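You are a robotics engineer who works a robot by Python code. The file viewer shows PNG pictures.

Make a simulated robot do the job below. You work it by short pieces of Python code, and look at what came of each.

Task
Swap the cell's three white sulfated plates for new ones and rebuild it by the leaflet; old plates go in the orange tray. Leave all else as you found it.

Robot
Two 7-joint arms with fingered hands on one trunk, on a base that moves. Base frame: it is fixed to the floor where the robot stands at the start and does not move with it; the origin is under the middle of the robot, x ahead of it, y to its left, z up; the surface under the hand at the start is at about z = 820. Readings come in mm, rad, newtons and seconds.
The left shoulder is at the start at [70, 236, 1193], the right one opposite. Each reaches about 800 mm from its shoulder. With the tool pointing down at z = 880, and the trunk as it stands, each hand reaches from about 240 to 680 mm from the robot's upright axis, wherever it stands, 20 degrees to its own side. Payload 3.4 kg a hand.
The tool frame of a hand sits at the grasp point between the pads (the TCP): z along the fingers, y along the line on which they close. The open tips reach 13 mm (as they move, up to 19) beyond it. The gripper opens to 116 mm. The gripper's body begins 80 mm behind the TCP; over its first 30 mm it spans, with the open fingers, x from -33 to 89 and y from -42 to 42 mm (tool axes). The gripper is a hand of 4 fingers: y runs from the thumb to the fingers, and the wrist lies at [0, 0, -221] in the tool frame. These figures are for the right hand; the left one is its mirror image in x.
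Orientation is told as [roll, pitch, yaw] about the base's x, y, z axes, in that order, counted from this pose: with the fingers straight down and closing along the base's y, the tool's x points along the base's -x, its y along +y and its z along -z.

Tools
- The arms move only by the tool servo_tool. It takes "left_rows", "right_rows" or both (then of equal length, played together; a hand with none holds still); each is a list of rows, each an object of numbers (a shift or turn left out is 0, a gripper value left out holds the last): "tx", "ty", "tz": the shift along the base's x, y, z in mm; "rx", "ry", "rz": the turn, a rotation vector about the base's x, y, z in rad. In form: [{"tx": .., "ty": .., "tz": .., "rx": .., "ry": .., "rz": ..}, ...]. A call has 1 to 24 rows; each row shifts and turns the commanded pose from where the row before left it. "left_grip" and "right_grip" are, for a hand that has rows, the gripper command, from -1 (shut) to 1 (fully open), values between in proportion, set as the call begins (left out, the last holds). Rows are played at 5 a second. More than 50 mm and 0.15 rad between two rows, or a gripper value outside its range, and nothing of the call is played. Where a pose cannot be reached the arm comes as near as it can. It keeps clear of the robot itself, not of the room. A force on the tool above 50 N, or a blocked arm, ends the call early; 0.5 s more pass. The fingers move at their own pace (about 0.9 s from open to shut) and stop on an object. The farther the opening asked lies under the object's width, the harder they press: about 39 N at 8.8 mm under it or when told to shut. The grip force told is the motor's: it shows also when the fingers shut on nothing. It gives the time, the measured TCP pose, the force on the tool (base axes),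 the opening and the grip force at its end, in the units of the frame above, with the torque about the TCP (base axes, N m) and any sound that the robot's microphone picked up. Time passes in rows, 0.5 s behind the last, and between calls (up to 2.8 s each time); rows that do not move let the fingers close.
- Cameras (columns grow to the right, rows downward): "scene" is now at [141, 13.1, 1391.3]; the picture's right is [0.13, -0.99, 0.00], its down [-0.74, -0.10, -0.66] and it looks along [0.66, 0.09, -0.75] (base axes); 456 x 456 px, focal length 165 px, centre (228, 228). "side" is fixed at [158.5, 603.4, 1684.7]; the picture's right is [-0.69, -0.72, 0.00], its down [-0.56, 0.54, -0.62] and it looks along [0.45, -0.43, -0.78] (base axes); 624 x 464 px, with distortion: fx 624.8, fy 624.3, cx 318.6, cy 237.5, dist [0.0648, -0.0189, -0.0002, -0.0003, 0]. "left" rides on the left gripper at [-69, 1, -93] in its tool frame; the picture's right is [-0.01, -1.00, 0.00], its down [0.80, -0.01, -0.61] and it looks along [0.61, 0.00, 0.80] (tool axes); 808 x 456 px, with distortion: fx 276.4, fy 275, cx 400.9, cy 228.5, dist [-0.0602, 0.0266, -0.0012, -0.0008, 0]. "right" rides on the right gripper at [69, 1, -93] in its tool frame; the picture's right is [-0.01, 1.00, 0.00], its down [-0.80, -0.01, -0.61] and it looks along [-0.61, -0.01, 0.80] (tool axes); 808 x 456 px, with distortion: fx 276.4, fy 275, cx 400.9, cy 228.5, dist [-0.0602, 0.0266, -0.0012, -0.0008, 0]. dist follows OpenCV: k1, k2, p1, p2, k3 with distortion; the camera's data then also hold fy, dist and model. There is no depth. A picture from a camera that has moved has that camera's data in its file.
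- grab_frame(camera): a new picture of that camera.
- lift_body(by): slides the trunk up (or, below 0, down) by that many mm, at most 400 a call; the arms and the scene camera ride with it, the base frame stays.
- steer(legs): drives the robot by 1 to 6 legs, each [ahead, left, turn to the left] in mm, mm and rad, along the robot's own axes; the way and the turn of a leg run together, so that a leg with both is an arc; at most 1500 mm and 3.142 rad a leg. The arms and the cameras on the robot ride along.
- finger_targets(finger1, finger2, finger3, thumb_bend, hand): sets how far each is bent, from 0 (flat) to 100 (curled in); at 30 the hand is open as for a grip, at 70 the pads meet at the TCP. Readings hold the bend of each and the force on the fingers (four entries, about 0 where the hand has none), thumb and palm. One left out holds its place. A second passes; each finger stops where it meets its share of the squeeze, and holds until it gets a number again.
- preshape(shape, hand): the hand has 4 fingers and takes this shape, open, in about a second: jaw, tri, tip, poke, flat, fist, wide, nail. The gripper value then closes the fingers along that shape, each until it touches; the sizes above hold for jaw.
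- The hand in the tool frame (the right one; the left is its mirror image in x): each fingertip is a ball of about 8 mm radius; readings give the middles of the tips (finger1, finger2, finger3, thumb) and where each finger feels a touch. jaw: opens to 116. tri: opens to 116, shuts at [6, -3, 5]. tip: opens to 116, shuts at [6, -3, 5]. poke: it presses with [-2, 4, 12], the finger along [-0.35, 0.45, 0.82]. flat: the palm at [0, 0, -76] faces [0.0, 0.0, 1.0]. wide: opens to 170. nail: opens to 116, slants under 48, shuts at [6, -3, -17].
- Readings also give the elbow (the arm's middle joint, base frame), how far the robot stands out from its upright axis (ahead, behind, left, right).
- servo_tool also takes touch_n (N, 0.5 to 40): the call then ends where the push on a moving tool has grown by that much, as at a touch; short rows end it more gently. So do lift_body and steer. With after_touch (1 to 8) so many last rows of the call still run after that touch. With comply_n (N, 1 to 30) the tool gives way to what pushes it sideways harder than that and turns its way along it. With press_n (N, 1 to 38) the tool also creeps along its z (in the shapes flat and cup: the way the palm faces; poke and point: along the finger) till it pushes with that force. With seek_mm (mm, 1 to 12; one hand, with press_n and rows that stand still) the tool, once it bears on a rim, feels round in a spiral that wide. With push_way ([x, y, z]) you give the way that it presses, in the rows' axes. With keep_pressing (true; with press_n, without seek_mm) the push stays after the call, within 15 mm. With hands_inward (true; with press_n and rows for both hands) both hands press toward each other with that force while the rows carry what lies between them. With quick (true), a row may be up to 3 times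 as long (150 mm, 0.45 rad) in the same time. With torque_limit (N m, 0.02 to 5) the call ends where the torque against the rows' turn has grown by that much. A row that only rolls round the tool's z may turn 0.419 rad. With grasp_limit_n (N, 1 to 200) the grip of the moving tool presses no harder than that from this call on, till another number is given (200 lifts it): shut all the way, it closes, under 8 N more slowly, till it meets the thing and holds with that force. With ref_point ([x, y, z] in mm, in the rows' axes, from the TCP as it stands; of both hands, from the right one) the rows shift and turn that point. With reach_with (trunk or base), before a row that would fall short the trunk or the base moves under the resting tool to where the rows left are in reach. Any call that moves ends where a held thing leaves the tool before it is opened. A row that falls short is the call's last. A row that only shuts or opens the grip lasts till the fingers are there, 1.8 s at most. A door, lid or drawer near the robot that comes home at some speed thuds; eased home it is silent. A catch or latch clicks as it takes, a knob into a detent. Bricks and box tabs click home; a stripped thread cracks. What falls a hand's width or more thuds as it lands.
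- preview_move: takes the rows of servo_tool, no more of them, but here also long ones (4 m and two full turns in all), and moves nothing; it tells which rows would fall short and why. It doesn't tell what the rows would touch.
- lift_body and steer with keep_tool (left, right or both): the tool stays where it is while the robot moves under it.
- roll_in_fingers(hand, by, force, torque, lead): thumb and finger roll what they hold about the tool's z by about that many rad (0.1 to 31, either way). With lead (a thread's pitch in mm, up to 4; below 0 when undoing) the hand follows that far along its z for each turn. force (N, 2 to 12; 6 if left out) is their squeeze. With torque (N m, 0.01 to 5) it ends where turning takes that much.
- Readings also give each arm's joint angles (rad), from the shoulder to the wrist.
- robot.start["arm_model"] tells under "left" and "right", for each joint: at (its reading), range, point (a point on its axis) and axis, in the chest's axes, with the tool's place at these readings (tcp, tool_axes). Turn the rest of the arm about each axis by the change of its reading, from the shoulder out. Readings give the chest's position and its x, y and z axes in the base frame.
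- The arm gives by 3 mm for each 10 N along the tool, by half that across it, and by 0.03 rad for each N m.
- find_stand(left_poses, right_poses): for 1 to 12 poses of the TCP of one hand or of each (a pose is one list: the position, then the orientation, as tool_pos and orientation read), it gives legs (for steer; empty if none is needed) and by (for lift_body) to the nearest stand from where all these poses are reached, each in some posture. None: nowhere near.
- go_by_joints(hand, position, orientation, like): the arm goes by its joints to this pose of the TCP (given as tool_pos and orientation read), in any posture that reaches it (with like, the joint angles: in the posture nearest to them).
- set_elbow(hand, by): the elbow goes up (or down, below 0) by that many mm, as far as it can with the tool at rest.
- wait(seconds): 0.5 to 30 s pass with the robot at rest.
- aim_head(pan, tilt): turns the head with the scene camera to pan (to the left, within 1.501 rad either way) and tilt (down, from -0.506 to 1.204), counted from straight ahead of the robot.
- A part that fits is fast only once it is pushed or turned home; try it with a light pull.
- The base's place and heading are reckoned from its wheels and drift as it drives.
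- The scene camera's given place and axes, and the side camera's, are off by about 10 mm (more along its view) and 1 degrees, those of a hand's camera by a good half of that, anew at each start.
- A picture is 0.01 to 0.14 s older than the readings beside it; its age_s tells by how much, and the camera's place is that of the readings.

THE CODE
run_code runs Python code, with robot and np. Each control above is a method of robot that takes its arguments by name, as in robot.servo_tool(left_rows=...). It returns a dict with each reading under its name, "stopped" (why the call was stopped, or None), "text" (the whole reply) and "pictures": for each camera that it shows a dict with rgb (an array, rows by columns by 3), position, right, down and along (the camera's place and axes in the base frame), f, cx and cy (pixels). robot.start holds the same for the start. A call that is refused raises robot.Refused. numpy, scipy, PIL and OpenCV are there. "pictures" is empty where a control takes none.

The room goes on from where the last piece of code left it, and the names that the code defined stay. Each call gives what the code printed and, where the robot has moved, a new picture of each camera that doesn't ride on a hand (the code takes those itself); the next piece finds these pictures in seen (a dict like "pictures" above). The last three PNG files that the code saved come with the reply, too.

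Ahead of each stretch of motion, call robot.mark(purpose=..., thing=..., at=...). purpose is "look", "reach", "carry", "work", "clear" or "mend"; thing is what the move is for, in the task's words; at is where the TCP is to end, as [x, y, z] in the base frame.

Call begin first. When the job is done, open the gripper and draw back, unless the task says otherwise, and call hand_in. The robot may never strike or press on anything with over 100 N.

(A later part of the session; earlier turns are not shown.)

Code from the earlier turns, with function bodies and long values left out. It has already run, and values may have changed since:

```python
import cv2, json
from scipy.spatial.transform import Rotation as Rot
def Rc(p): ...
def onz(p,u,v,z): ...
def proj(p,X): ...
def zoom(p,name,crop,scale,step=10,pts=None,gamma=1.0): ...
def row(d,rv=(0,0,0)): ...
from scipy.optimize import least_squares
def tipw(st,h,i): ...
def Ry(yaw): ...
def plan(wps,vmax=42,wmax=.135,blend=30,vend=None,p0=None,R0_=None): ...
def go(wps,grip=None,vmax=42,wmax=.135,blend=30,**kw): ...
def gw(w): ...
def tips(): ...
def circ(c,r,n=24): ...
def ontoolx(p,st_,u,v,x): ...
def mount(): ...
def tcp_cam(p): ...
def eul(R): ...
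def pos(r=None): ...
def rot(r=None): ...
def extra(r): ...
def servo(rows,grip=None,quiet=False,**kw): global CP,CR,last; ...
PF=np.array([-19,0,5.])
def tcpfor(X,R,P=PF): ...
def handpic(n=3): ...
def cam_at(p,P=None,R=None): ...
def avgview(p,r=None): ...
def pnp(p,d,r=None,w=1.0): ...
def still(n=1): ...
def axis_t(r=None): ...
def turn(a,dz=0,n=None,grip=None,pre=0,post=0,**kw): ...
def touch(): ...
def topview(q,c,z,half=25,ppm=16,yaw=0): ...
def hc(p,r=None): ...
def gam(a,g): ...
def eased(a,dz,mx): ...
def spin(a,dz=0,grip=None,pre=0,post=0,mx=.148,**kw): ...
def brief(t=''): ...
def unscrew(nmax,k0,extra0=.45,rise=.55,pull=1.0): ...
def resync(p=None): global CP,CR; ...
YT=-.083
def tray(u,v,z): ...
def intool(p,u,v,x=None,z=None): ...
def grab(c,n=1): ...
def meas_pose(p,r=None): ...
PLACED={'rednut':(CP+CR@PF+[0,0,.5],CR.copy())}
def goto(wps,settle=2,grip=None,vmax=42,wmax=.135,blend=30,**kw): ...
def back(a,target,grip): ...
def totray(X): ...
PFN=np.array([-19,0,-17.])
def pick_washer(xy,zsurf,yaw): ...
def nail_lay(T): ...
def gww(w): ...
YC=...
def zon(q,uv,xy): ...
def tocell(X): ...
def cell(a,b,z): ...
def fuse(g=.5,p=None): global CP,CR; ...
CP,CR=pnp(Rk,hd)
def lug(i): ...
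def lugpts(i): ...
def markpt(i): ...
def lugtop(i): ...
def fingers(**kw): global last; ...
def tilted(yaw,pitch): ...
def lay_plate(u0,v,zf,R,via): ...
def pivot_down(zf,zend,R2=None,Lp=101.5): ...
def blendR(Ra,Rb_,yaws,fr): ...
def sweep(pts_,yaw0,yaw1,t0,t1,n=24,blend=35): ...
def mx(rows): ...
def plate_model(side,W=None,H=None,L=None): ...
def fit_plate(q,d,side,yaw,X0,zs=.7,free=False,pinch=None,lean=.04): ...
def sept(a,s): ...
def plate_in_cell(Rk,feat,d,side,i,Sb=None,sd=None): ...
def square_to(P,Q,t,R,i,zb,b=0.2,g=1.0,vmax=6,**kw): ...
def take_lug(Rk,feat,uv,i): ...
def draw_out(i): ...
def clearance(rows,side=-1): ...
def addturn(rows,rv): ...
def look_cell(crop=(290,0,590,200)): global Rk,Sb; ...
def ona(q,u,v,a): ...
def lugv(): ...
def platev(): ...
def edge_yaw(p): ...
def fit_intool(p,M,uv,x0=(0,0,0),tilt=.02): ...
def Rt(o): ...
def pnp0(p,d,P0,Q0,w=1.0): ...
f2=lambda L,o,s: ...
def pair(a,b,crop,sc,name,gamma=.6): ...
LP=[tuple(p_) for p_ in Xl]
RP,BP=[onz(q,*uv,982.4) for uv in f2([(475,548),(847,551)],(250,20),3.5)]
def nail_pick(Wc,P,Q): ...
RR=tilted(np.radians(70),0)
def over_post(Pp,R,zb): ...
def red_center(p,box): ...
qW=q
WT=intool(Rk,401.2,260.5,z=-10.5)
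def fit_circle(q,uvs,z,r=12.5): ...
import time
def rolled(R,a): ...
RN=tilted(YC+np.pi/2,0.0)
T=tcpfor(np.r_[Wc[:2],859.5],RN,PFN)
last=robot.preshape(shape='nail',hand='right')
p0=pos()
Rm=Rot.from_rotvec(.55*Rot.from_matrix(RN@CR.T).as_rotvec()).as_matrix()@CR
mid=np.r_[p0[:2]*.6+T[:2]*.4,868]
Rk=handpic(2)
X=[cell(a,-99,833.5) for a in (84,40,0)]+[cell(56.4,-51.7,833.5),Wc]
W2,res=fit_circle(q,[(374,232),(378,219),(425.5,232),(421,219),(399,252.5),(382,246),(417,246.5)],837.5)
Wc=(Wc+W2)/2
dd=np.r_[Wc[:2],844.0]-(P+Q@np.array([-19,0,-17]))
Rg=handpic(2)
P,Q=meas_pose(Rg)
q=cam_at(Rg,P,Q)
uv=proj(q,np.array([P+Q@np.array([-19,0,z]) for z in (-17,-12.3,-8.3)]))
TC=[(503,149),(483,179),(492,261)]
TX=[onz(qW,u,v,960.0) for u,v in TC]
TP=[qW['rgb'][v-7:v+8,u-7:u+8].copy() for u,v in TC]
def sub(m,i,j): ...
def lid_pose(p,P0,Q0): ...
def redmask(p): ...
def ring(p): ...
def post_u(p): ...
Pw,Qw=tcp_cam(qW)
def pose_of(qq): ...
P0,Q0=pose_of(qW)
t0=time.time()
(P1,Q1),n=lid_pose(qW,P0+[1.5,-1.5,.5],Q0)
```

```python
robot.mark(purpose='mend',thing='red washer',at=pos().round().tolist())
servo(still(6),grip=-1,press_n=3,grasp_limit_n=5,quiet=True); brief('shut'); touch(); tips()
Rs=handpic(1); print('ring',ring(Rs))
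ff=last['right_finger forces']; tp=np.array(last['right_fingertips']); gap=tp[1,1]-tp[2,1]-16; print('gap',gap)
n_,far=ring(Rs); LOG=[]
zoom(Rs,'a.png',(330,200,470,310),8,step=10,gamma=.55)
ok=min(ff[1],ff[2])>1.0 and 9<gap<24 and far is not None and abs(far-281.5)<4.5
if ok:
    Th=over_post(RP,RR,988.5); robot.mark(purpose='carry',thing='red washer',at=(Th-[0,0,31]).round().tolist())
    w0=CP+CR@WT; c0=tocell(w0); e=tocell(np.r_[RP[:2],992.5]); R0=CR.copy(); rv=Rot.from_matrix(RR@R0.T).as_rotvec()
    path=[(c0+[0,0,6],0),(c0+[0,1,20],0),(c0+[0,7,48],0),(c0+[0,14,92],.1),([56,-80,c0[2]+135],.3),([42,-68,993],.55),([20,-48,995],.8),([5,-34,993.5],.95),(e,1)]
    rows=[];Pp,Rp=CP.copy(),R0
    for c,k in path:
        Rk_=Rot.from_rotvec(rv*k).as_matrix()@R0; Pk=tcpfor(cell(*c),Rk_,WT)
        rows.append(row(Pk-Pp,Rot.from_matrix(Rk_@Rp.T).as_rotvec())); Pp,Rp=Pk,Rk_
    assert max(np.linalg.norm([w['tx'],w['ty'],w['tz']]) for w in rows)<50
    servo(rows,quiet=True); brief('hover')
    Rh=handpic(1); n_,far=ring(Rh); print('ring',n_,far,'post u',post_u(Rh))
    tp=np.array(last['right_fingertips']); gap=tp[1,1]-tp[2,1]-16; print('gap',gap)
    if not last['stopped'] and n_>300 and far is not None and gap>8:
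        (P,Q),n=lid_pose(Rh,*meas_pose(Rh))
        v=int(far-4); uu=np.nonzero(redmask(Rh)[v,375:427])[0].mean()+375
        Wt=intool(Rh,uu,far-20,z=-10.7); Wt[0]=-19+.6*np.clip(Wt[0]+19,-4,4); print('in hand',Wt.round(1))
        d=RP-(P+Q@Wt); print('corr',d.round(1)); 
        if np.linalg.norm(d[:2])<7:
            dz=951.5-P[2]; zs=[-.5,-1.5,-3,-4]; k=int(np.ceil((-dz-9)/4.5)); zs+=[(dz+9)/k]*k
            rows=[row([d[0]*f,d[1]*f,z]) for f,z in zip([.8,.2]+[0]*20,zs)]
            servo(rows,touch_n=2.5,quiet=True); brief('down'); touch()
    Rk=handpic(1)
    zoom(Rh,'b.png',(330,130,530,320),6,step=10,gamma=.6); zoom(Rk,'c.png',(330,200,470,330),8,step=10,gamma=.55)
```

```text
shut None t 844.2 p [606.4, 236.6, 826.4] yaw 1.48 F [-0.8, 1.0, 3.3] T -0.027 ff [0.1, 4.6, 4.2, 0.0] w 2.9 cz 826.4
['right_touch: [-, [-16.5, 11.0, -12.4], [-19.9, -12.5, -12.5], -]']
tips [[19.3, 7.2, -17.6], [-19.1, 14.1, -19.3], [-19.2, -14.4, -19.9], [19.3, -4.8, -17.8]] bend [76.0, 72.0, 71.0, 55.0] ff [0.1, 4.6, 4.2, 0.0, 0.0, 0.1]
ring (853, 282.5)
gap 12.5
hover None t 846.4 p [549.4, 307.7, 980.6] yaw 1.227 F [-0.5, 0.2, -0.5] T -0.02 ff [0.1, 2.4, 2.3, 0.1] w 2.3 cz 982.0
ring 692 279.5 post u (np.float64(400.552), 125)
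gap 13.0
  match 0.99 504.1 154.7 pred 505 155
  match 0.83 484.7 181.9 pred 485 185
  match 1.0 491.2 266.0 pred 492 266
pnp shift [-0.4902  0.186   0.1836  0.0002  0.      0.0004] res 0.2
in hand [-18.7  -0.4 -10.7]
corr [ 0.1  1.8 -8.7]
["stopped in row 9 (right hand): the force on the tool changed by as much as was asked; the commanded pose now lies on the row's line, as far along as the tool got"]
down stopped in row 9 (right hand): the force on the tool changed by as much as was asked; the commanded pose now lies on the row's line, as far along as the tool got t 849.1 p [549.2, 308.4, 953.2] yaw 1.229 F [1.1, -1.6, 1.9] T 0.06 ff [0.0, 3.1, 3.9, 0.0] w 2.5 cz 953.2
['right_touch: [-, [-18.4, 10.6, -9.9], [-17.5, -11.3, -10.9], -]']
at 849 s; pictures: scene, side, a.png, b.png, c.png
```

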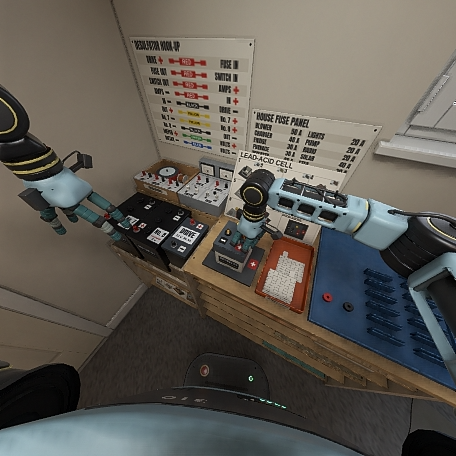

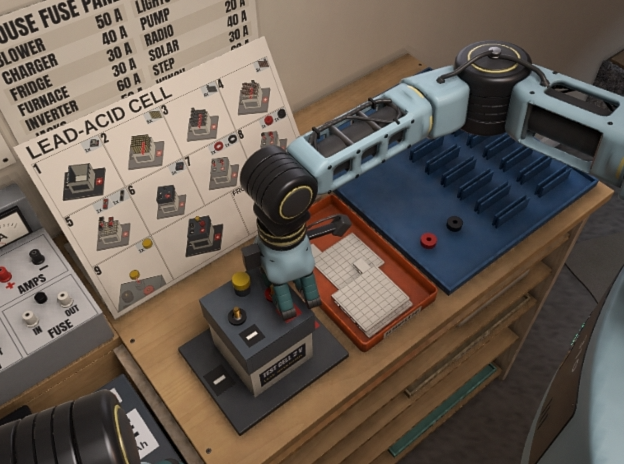

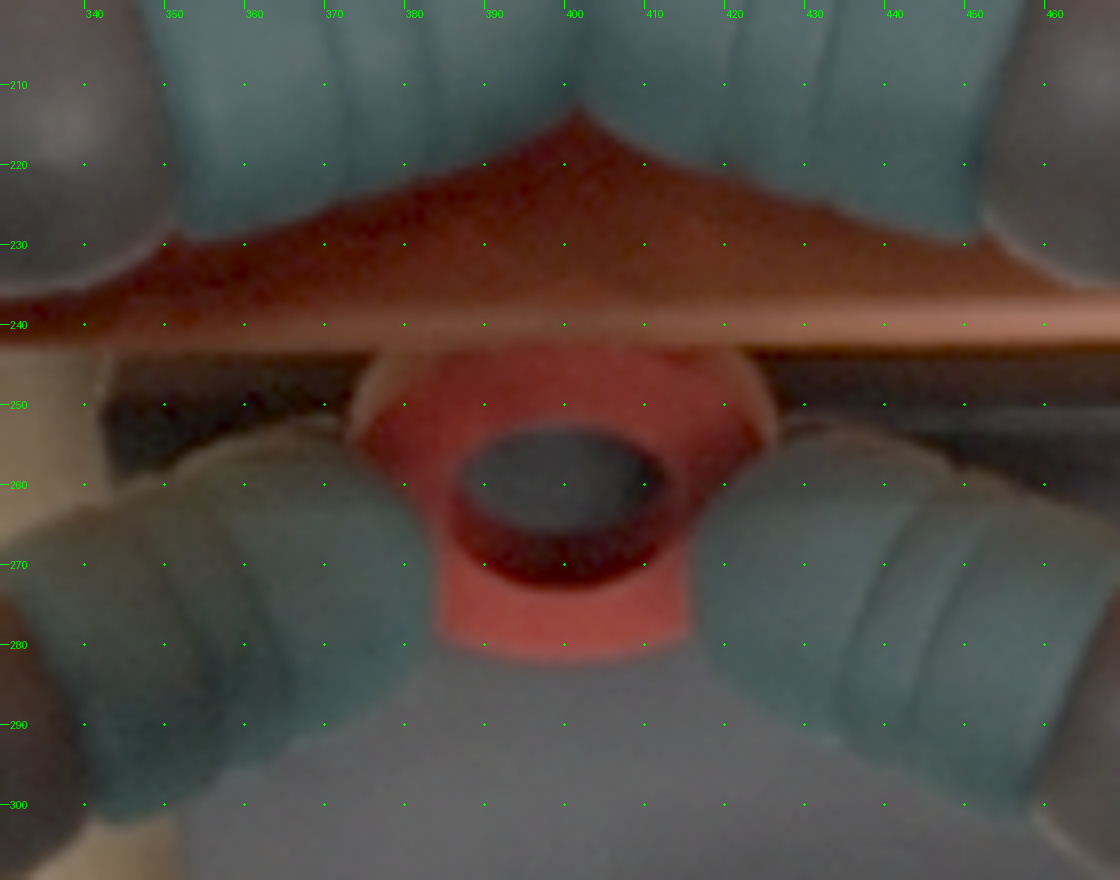

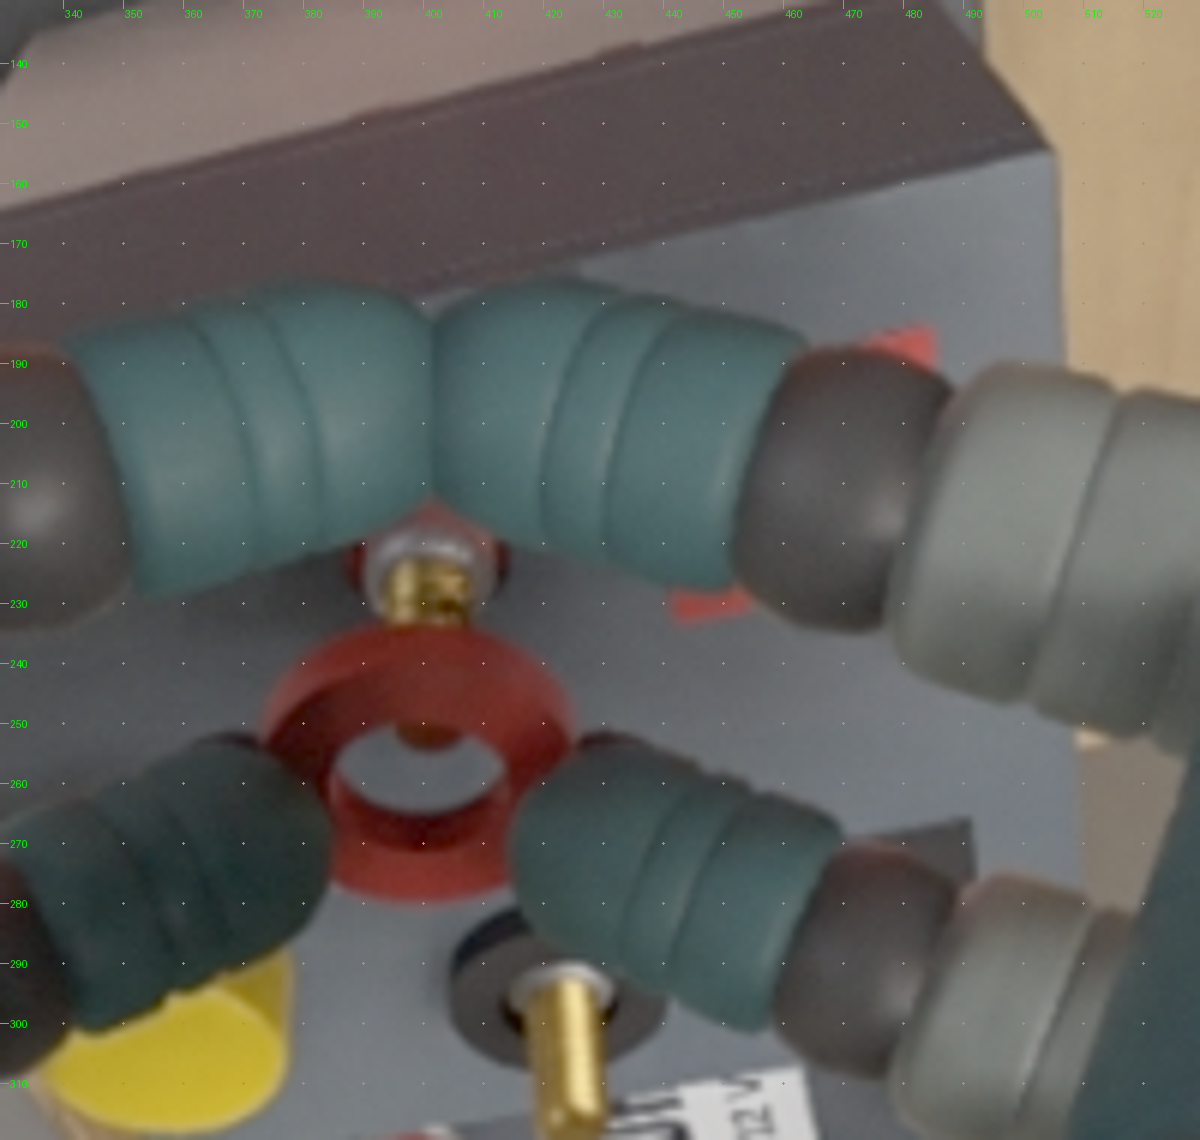

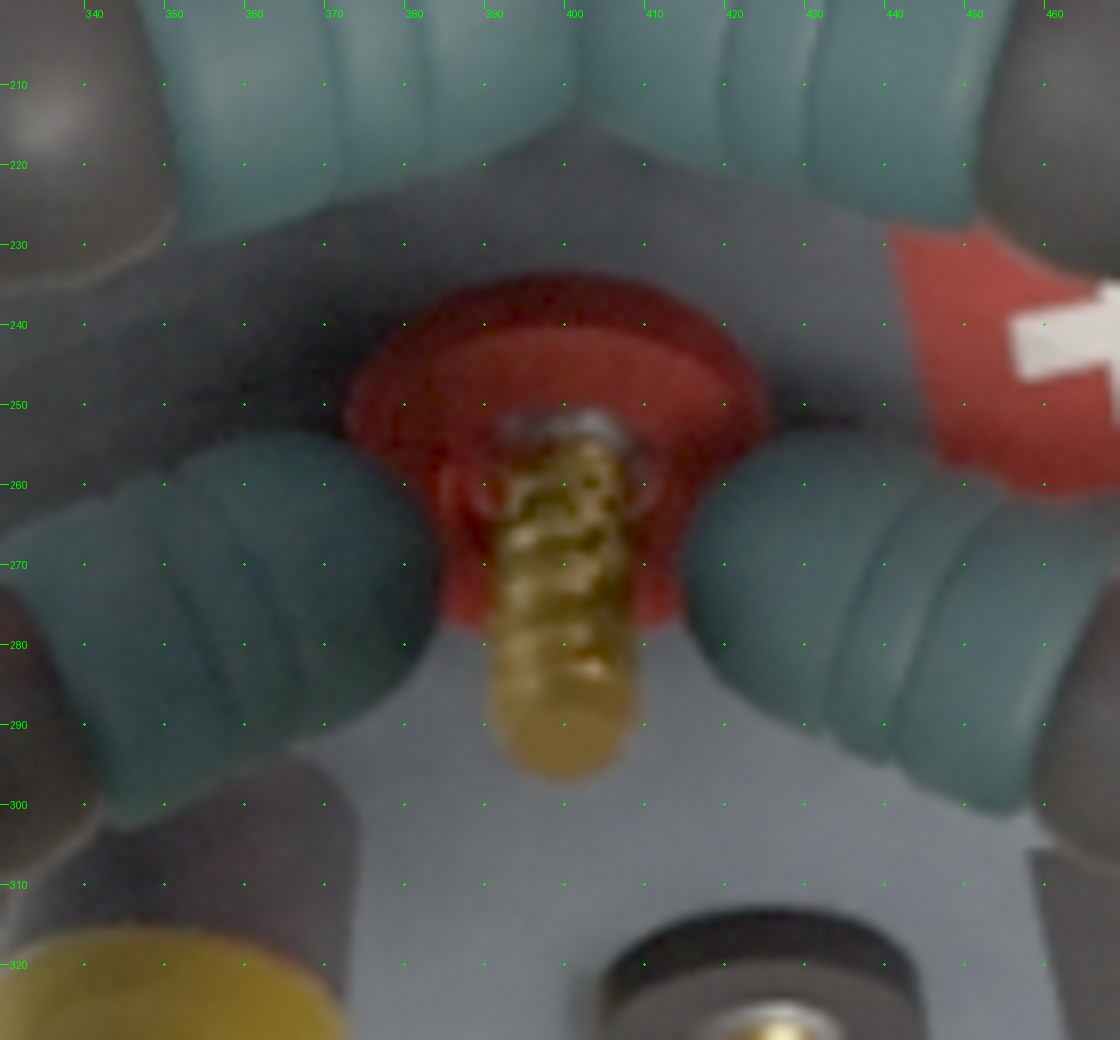

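```python
print({k:[np.round(x,3) if np.ndim(x)<2 else eul(x).round(3) for x in v] if isinstance(v,(tuple,list)) else np.round(v,1) for k,v in PLACED.items() if 'nut' in k})
robot.mark(purpose='clear',thing='red washer',at=(pos()+[0,0,58]).round().tolist())
servo(still(2)+plan([(pos()+[0,0,58],None)],vmax=22),grip=gw(36),quiet=True); brief('up')
Rk=handpic(2); zoom(Rk,'a.png',(330,150,530,330),6,step=10,gamma=.6)
RNUT=tilted(YT+np.pi/2,0.0); NR=np.array([524.7,14.5]); NB=np.array([518.6,-48.4])
T=tcpfor(np.r_[NR,862],RNUT,PF); print(T)
wps=[(np.r_[pos()[:2]*.7+T[:2]*.3,1010],None),(T+[0,25,60],RNUT),(T,None)]
print(robot.preview_move(right_rows=plan(wps,vmax=[42,42,25],blend=40))['text'])
```

```text
{'rednut': [array([525.226,  16.142, 835.262]), array([ 0.007,  0.002, -0.084])], 'blknut': [array([520.397, -48.586, 834.545]), array([ 0.001,  0.004, -0.078])]}
up None t 851.7 p [549.8, 307.9, 1010.7] yaw 1.229 F [-0.2, -0.1, 0.4] T 0.007 ff [0.0, 0.0, 0.1, 0.1] w 36.4 cz 1011.2
[523.12481004  -4.43459206 867.        ]
every row is in reach
right fingertips at the last pose, as now bent (base frame): [[497.0, -21.0, 883.0], [500.0, 17.0, 883.0], [550.0, 13.0, 882.0], [547.0, -25.0, 883.0]]
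at 852 s; pictures: scene, side, a.png
```

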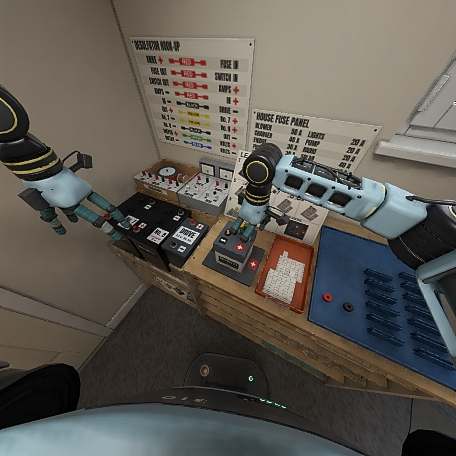

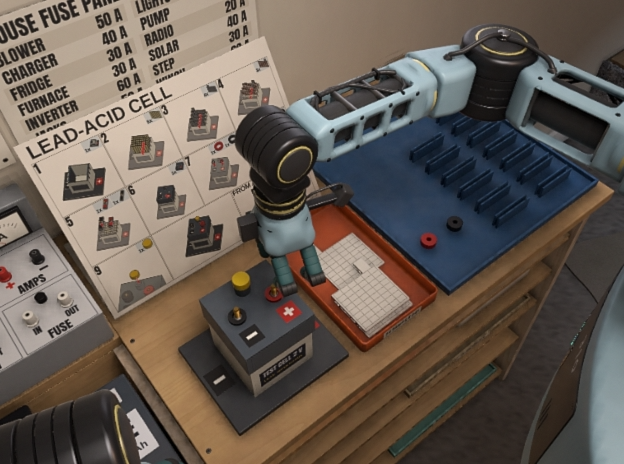

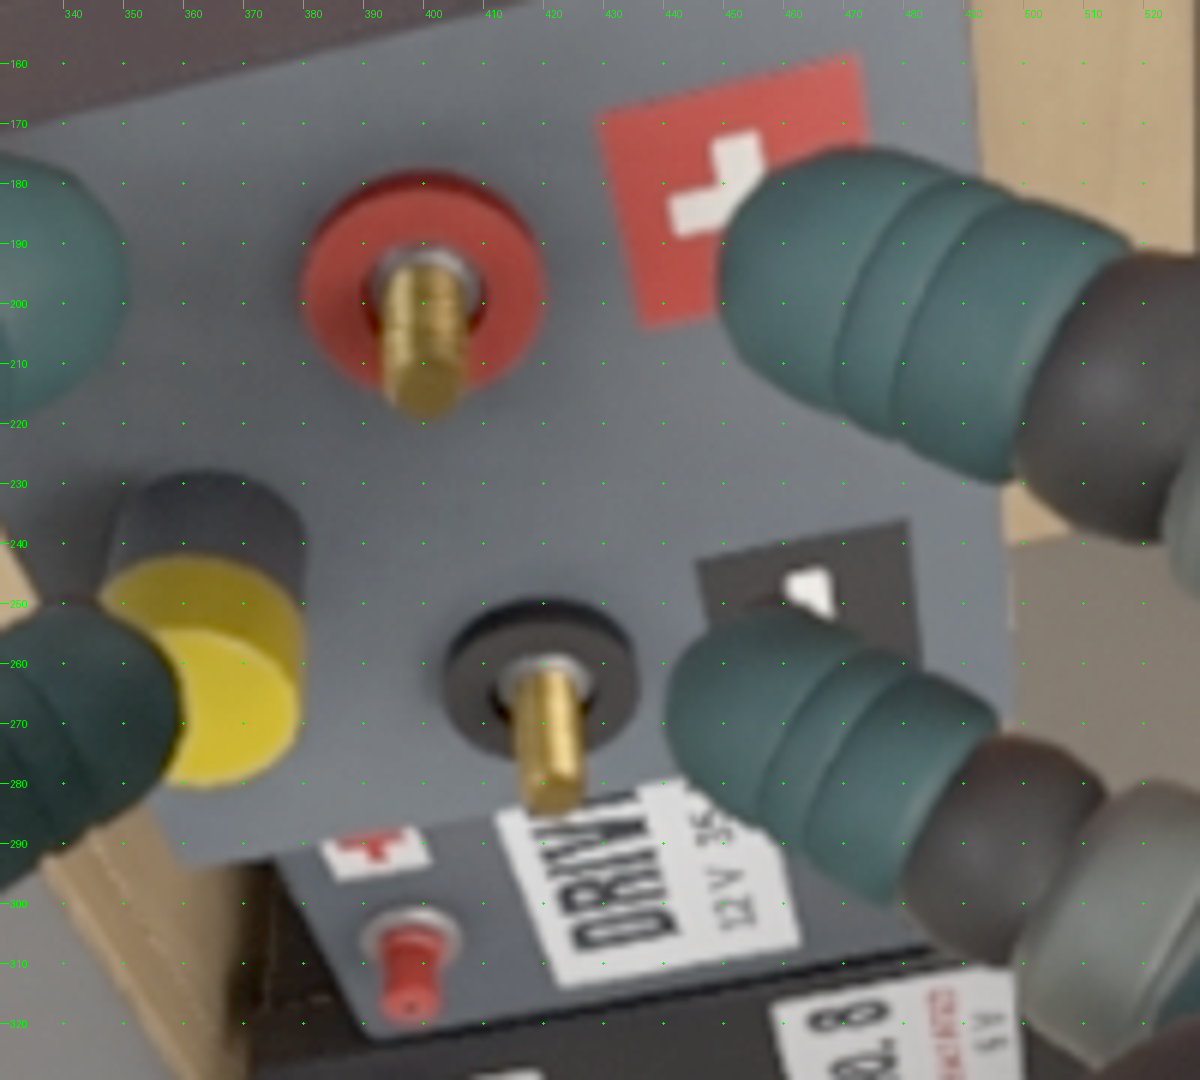

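```python
robot.mark(purpose='reach',thing='red nut',at=(T-[0,0,27]).round().tolist())
last=robot.preshape(shape='tip',hand='right')
goto(wps,settle=1,grip=gw(42),vmax=[42,42,22],blend=40,grasp_limit_n=16,quiet=True); brief('hover'); tips()
Rk=handpic(2); P,Q=meas_pose(Rk); q=cam_at(Rk,P,Q); print((P+Q@PF).round(1),eul(Q).round(3))
uv=proj(q,np.array([np.r_[NR,840.5],np.r_[NB,840.5],P+Q@PF])); print(uv.round(1))
zoom(Rk,'a.png',(330,160,470,270),10,step=10,pts=uv,gamma=.7)
zoom(Rk,'b.png',(0,0,808,456),1.6,step=0,pts=uv,gamma=.7)
```

```text
hover None t 856.3 p [524.0, -4.1, 867.9] yaw 1.485 F [-0.4, -0.3, 0.2] T 0.013 ff [0.1, 0.0, 0.1, 0.0] w 42.0 cz 867.0
tips [[18.6, 29.2, 4.5], [-19.2, 28.8, 4.7], [-18.8, -29.0, 5.2], [18.7, -29.0, 4.7]] bend [56.0, 55.0, 56.0, 56.0] ff [0.1, 0.0, 0.1, 0.0, 0.0, 0.1]
[526.6  15.  862.4] [0.001 0.004 1.484]
[[403.5 213.3]
 [404.8  92.7]
 [400.3 238.6]]
at 856 s; pictures: scene, side, a.png, b.png
```

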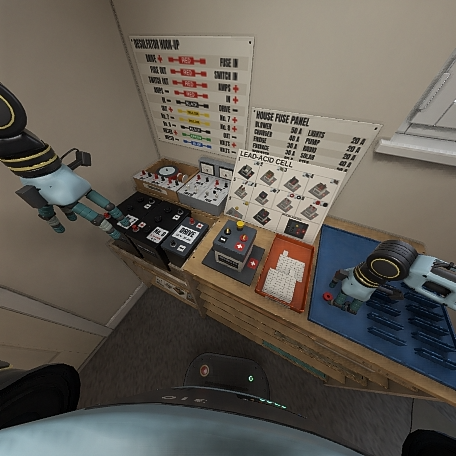

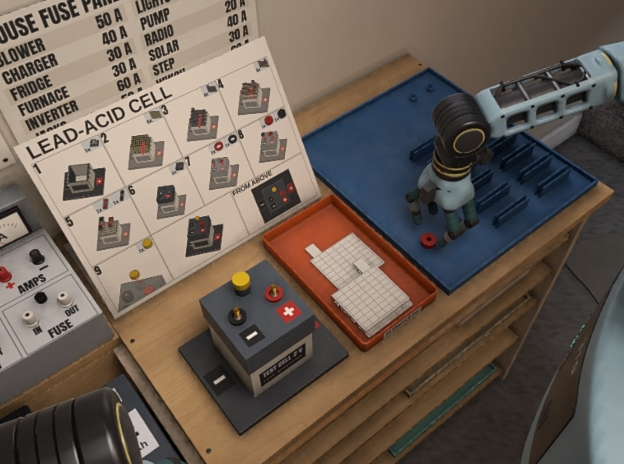

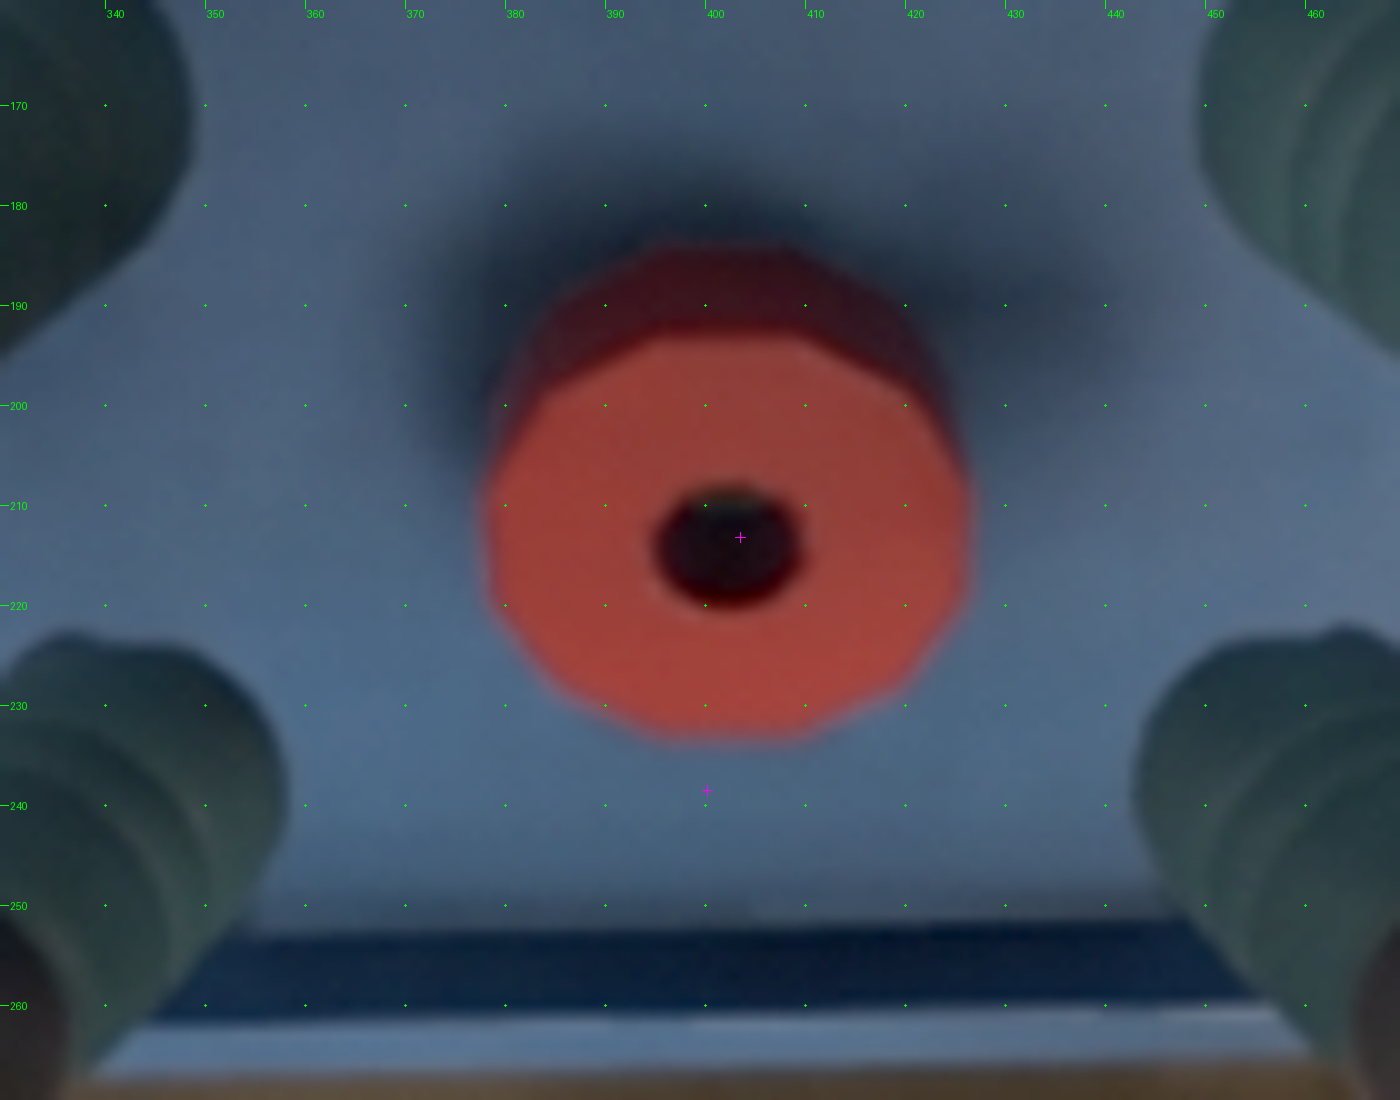

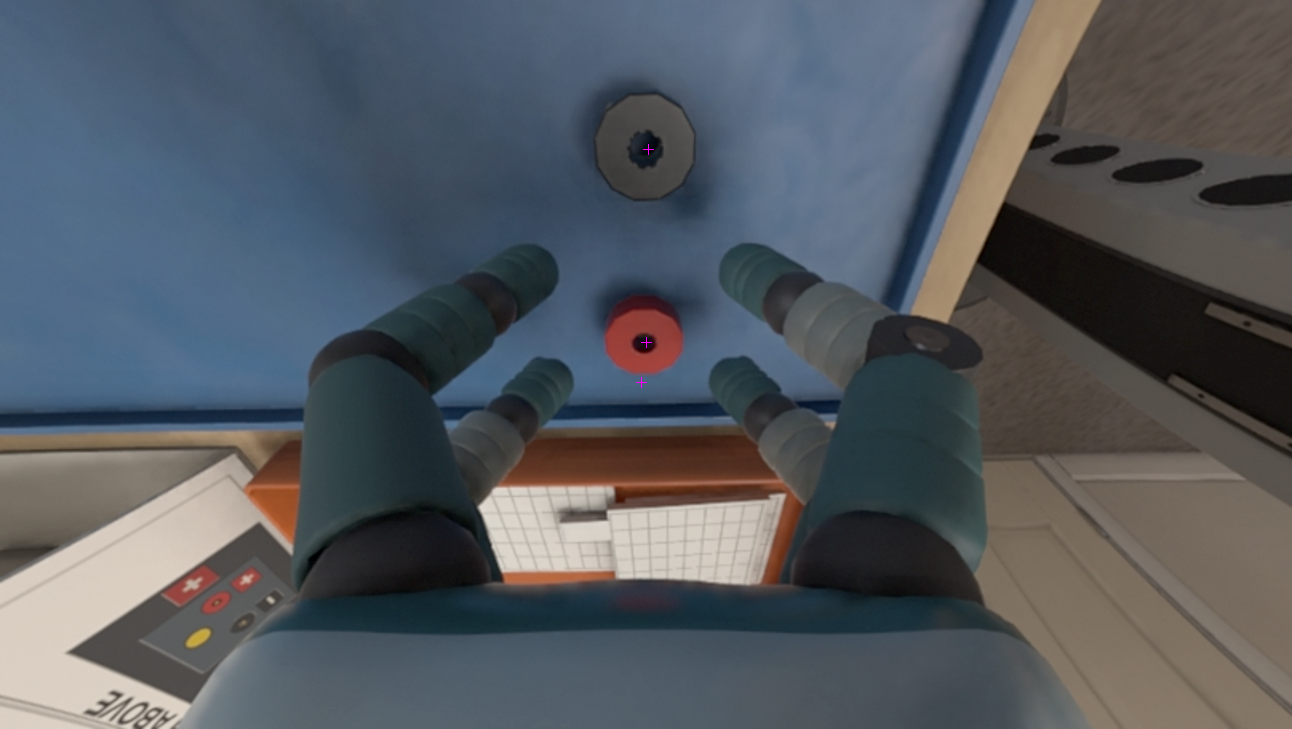

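```python
Nc=onz(q,402.2,213.8,840.5); NB2=onz(q,403.3,92.5,840.5); print(Nc.round(1),NB2.round(1))
dd=np.r_[Nc[:2],836.2]-(P+Q@PF); print(dd.round(1))
go([(pos()+dd*[1,1,.5],None),(pos()+dd,None)],vmax=[9,5],blend=3,touch_n=4,quiet=True); brief('down')
servo(still(4),grip=gw(2),grasp_limit_n=16,quiet=True); brief('shut'); touch(); tips()
Rg=handpic(1); zoom(Rg,'a.png',(340,195,460,285),8,step=10,gamma=.7)
ff=last['right_finger forces']
if min(ff[1],ff[2])>4:
    RS=tilted(np.radians(93),0.0); T=tcpfor(np.r_[RP[:2],999],RS,PF)
    robot.mark(purpose='carry',thing='red nut',at=(T-[0,0,18]).round().tolist())
    p0=pos()
    goto([(p0+[0,0,45],None),(np.r_[p0[:2]*.42+T[:2]*.58,1012],RS),(T+[0,-12,6],None),(T,None)],settle=2,vmax=[25,42,36,10],blend=45,quiet=True); brief('hover'); tips()
    Rk=handpic(2); P,Q=meas_pose(Rk); q=cam_at(Rk,P,Q); print((P+Q@PF).round(1),eul(Q).round(3))
    uv=proj(q,np.vstack([LP,RP,BP,np.r_[RP[:2],965]])); print(uv.round(1).tolist())
    zoom(Rk,'b.png',(320,110,540,320),6,step=10,pts=uv,gamma=.7)
```

```text
[525.5  14.8 840.5] [519.2 -48.5 840.5]
[ -1.1  -0.2 -26.2]
down None t 858.1 p [522.4, -3.5, 839.4] yaw 1.483 F [0.0, 0.0, 0.5] T 0.02 ff [0.0, 0.1, 0.1, 0.0] w 42.0 cz 840.8
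shut None t 860.5 p [522.2, -3.4, 839.2] yaw 1.483 F [0.6, -0.5, 0.1] T 0.002 ff [0.1, 14.2, 14.4, 0.0] w 5.3 cz 840.8
['right_touch: [-, [-18.0, 12.2, 4.0], [-18.8, -12.2, 4.1], -]']
tips [[18.7, 7.6, 3.9], [-18.9, 18.2, 4.3], [-19.3, -18.5, 4.4], [18.9, -4.3, 4.0]] bend [71.0, 63.0, 63.0, 70.0] ff [0.1, 14.2, 14.4, 0.0, 0.1, 0.0]
hover None t 864.4 p [556.7, 307.7, 1004.5] yaw 1.617 F [0.0, 0.4, 0.4] T -0.03 ff [0.0, 14.0, 14.1, 0.1] w 5.2 cz 1004.0
tips [[18.7, 7.6, 3.9], [-18.9, 18.2, 4.3], [-19.3, -18.5, 4.4], [18.9, -4.3, 4.0]] bend [71.0, 63.0, 63.0, 70.0] ff [0.0, 14.0, 14.1, 0.1, 0.0, 0.0]
[555.7 326.  999.4] [ 0.002 -0.001  1.618]
[[478.9, 188.6], [467.3, 222.5], [437.1, 182.8], [429.2, 218.5], [455.0, 259.5], [447.4, 282.8], [420.8, 256.6], [415.4, 280.5], [503.0, 171.2], [457.1, 294.0], [302.0, 147.4], [314.7, 283.4], [399.7, 219.2], [388.8, 289.0], [399.7, 202.5]]
at 864 s; pictures: scene, side, a.png, b.png
```

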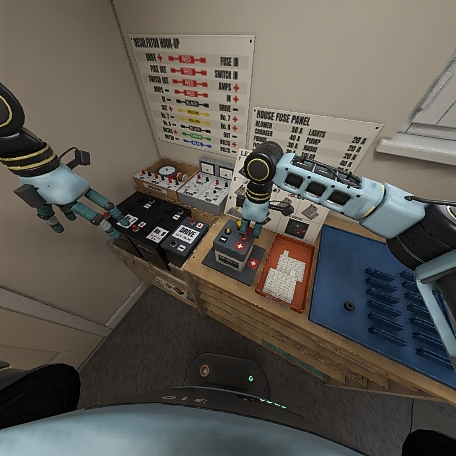

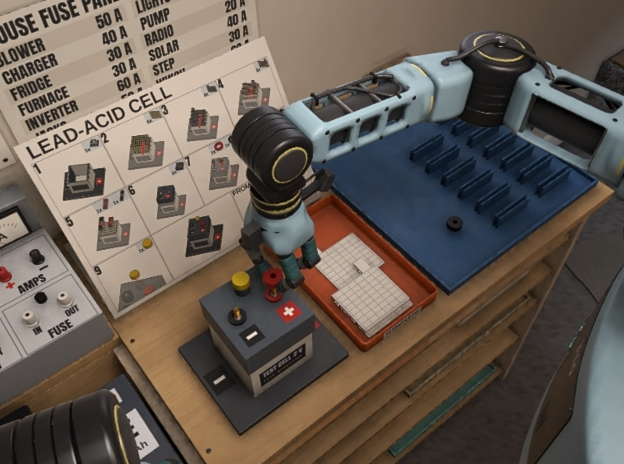

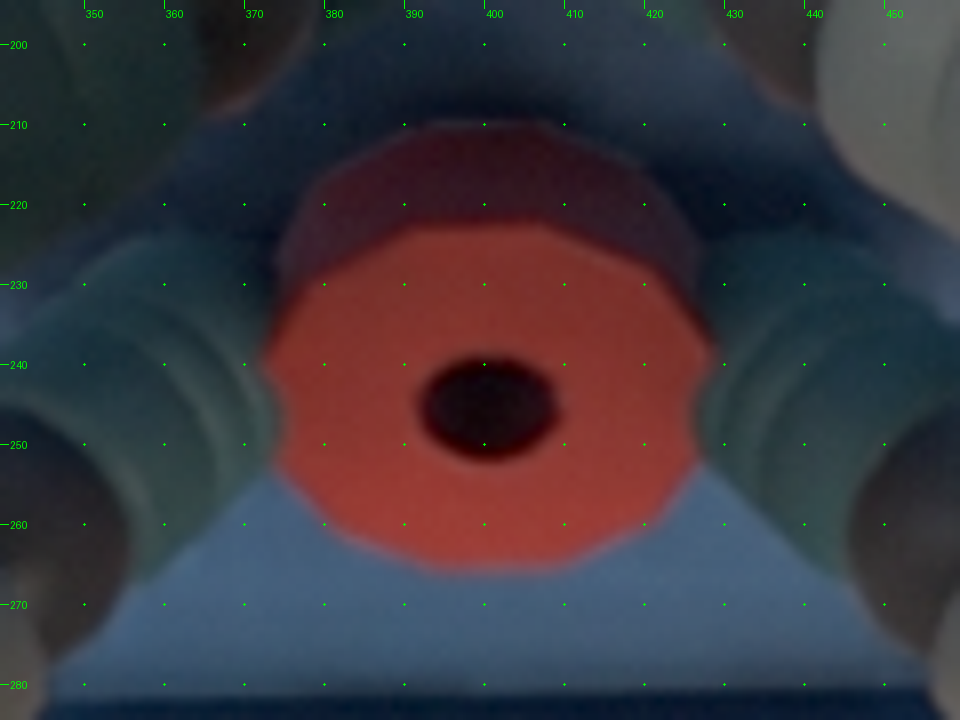

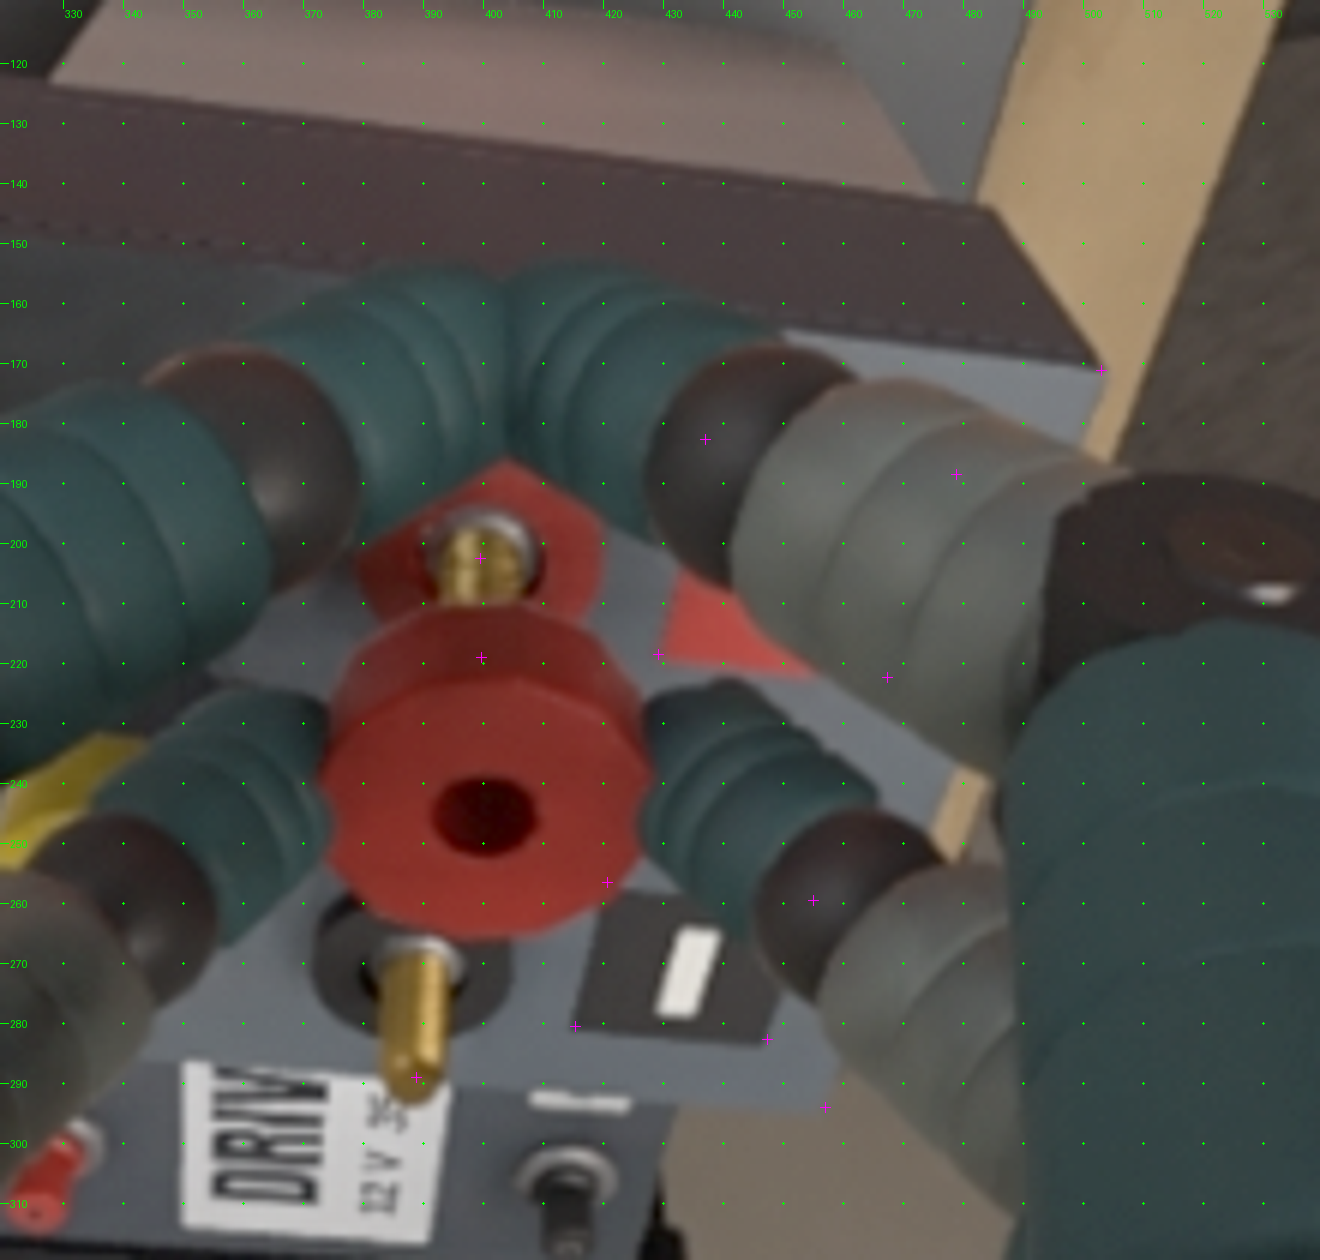

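```python
P,Q=pnp(Rk,{tuple(LP[8]):(503.5,171),tuple(LP[3]):(429.5,219.5),tuple(LP[7]):(414.8,281),tuple(LP[5]):(447,283.7),tuple(BP):(388.5,289.5)})
for z in (-1.5,-.5,.5): print(intool(Rk,400.4,245.6,z=z).round(2))
Nt=intool(Rk,400.4,245.6,z=-.7)
d=RP-(P+Q@Nt); print(d.round(2))
rows=[row([d[0],d[1],-2]),row([0,0,-2.5])]+[row([0,0,-2])]*8
servo(rows,touch_n=3,quiet=True); brief('down'); print((pos(last)+rot(last)@PF).round(1))
Rk=handpic(2); zoom(Rk,'a.png',(340,195,460,285),8,step=10,gamma=.7)
Sb=grab('side',2); zoom(Sb,'b.png',(215,240,325,340),8,step=0,gamma=.8)
```

```text
pnp shift [-0.1309  0.2158 -0.7391 -0.0002 -0.0001  0.0005] res 0.6
[-18.08   0.06  -1.5 ]
[-18.95   0.05  -0.5 ]
[-19.81   0.05   0.5 ]
[  0.44   0.05 -21.94]
down None t 866.7 p [556.8, 307.7, 984.1] yaw 1.617 F [-0.2, -0.5, -0.7] T -0.014 ff [0.0, 14.4, 14.2, 0.1] w 5.2 cz 983.5
[555.9 326.7 979.1]
at 867 s; pictures: scene, side, a.png, b.png
```

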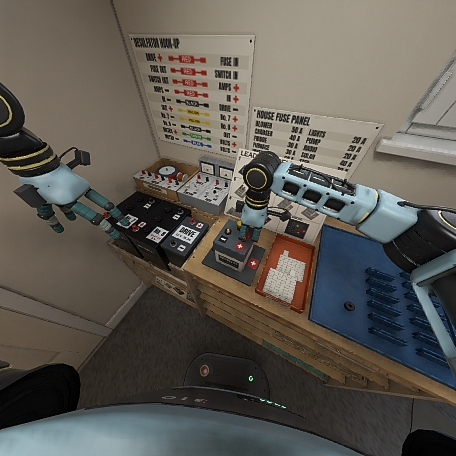

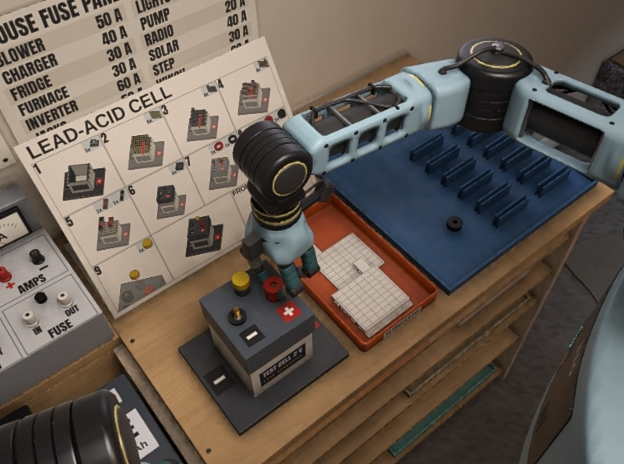

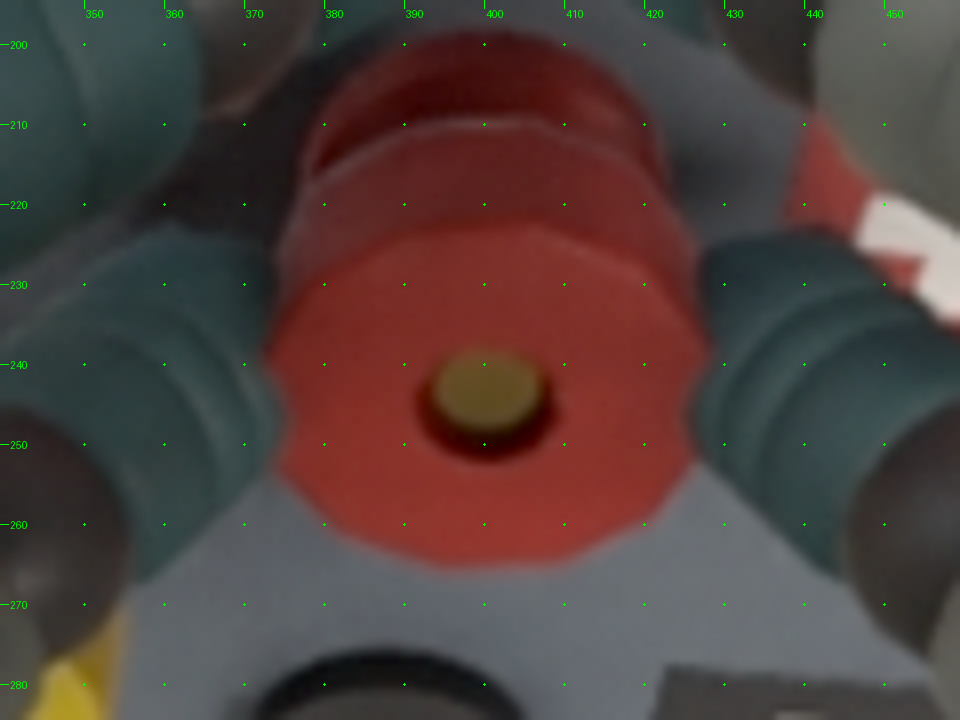

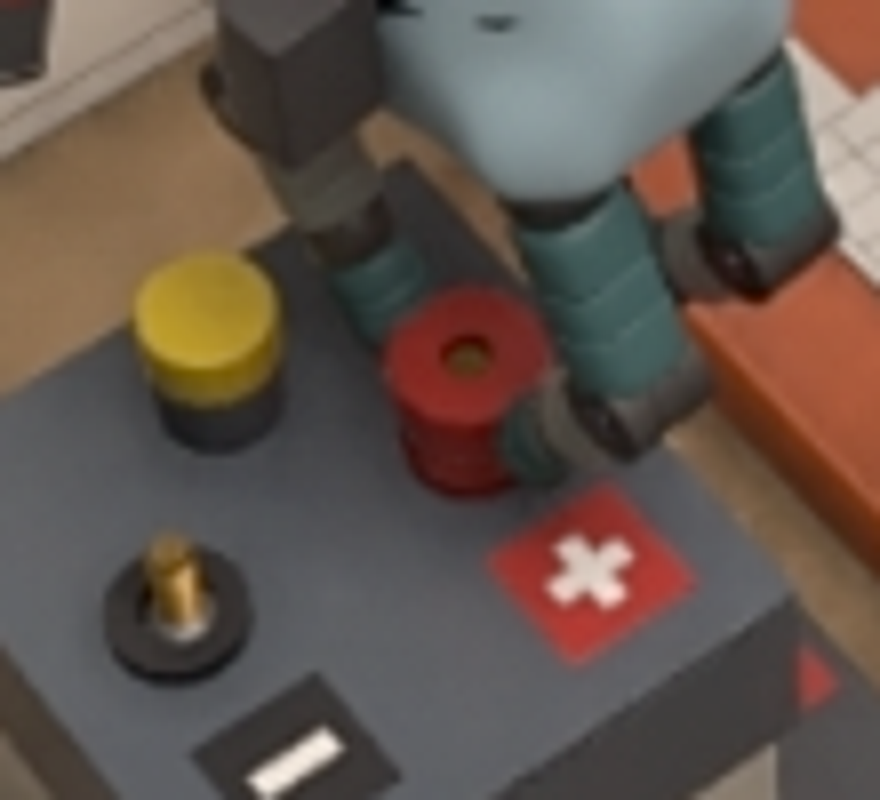

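```python
robot.mark(purpose='work',thing='red nut',at=tcpfor(np.r_[RP[:2],974],tilted(-0.349,0),PF).round().tolist())
servo([row([0,0,-1])]*5,touch_n=2.5,quiet=True); brief('seat'); print((pos(last)+rot(last)@PF).round(1))
Rk=handpic(1); zoom(Rk,'a.png',(340,195,460,285),8,step=10,gamma=.7)
a=-0.349-eul(CR)[2]; print(a)
spin(a,dz=-0.45,torque_limit=.25); brief('stroke1'); print((pos(last)+rot(last)@PF).round(1),last['right_mean force'] if 'right_mean force' in last else '')
Rk=handpic(1); zoom(Rk,'b.png',(340,195,460,285),8,step=10,gamma=.7)
```

```text
["stopped in row 3 (right hand): the force on the tool changed by as much as was asked; the commanded pose now lies on the row's line, as far along as the tool got"]
seat stopped in row 3 (right hand): the force on the tool changed by as much as was asked; the commanded pose now lies on the row's line, as far along as the tool got t 867.8 p [556.6, 307.7, 984.0] yaw 1.617 F [-0.4, 0.7, 0.2] T -0.027 ff [0.0, 14.7, 14.6, 0.1] w 5.2 cz 984.0
[555.7 326.7 979. ]
-1.966
stroke1 None t 871.3 p [537.9, 333.1, 983.1] yaw -0.352 F [-0.2, -1.2, 2.6] T 0.063 ff [0.0, 14.5, 15.4, 0.0] w 5.2 cz 983.6
[555.7 326.5 978.1]
at 871 s; pictures: scene, side, a.png, b.png
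```

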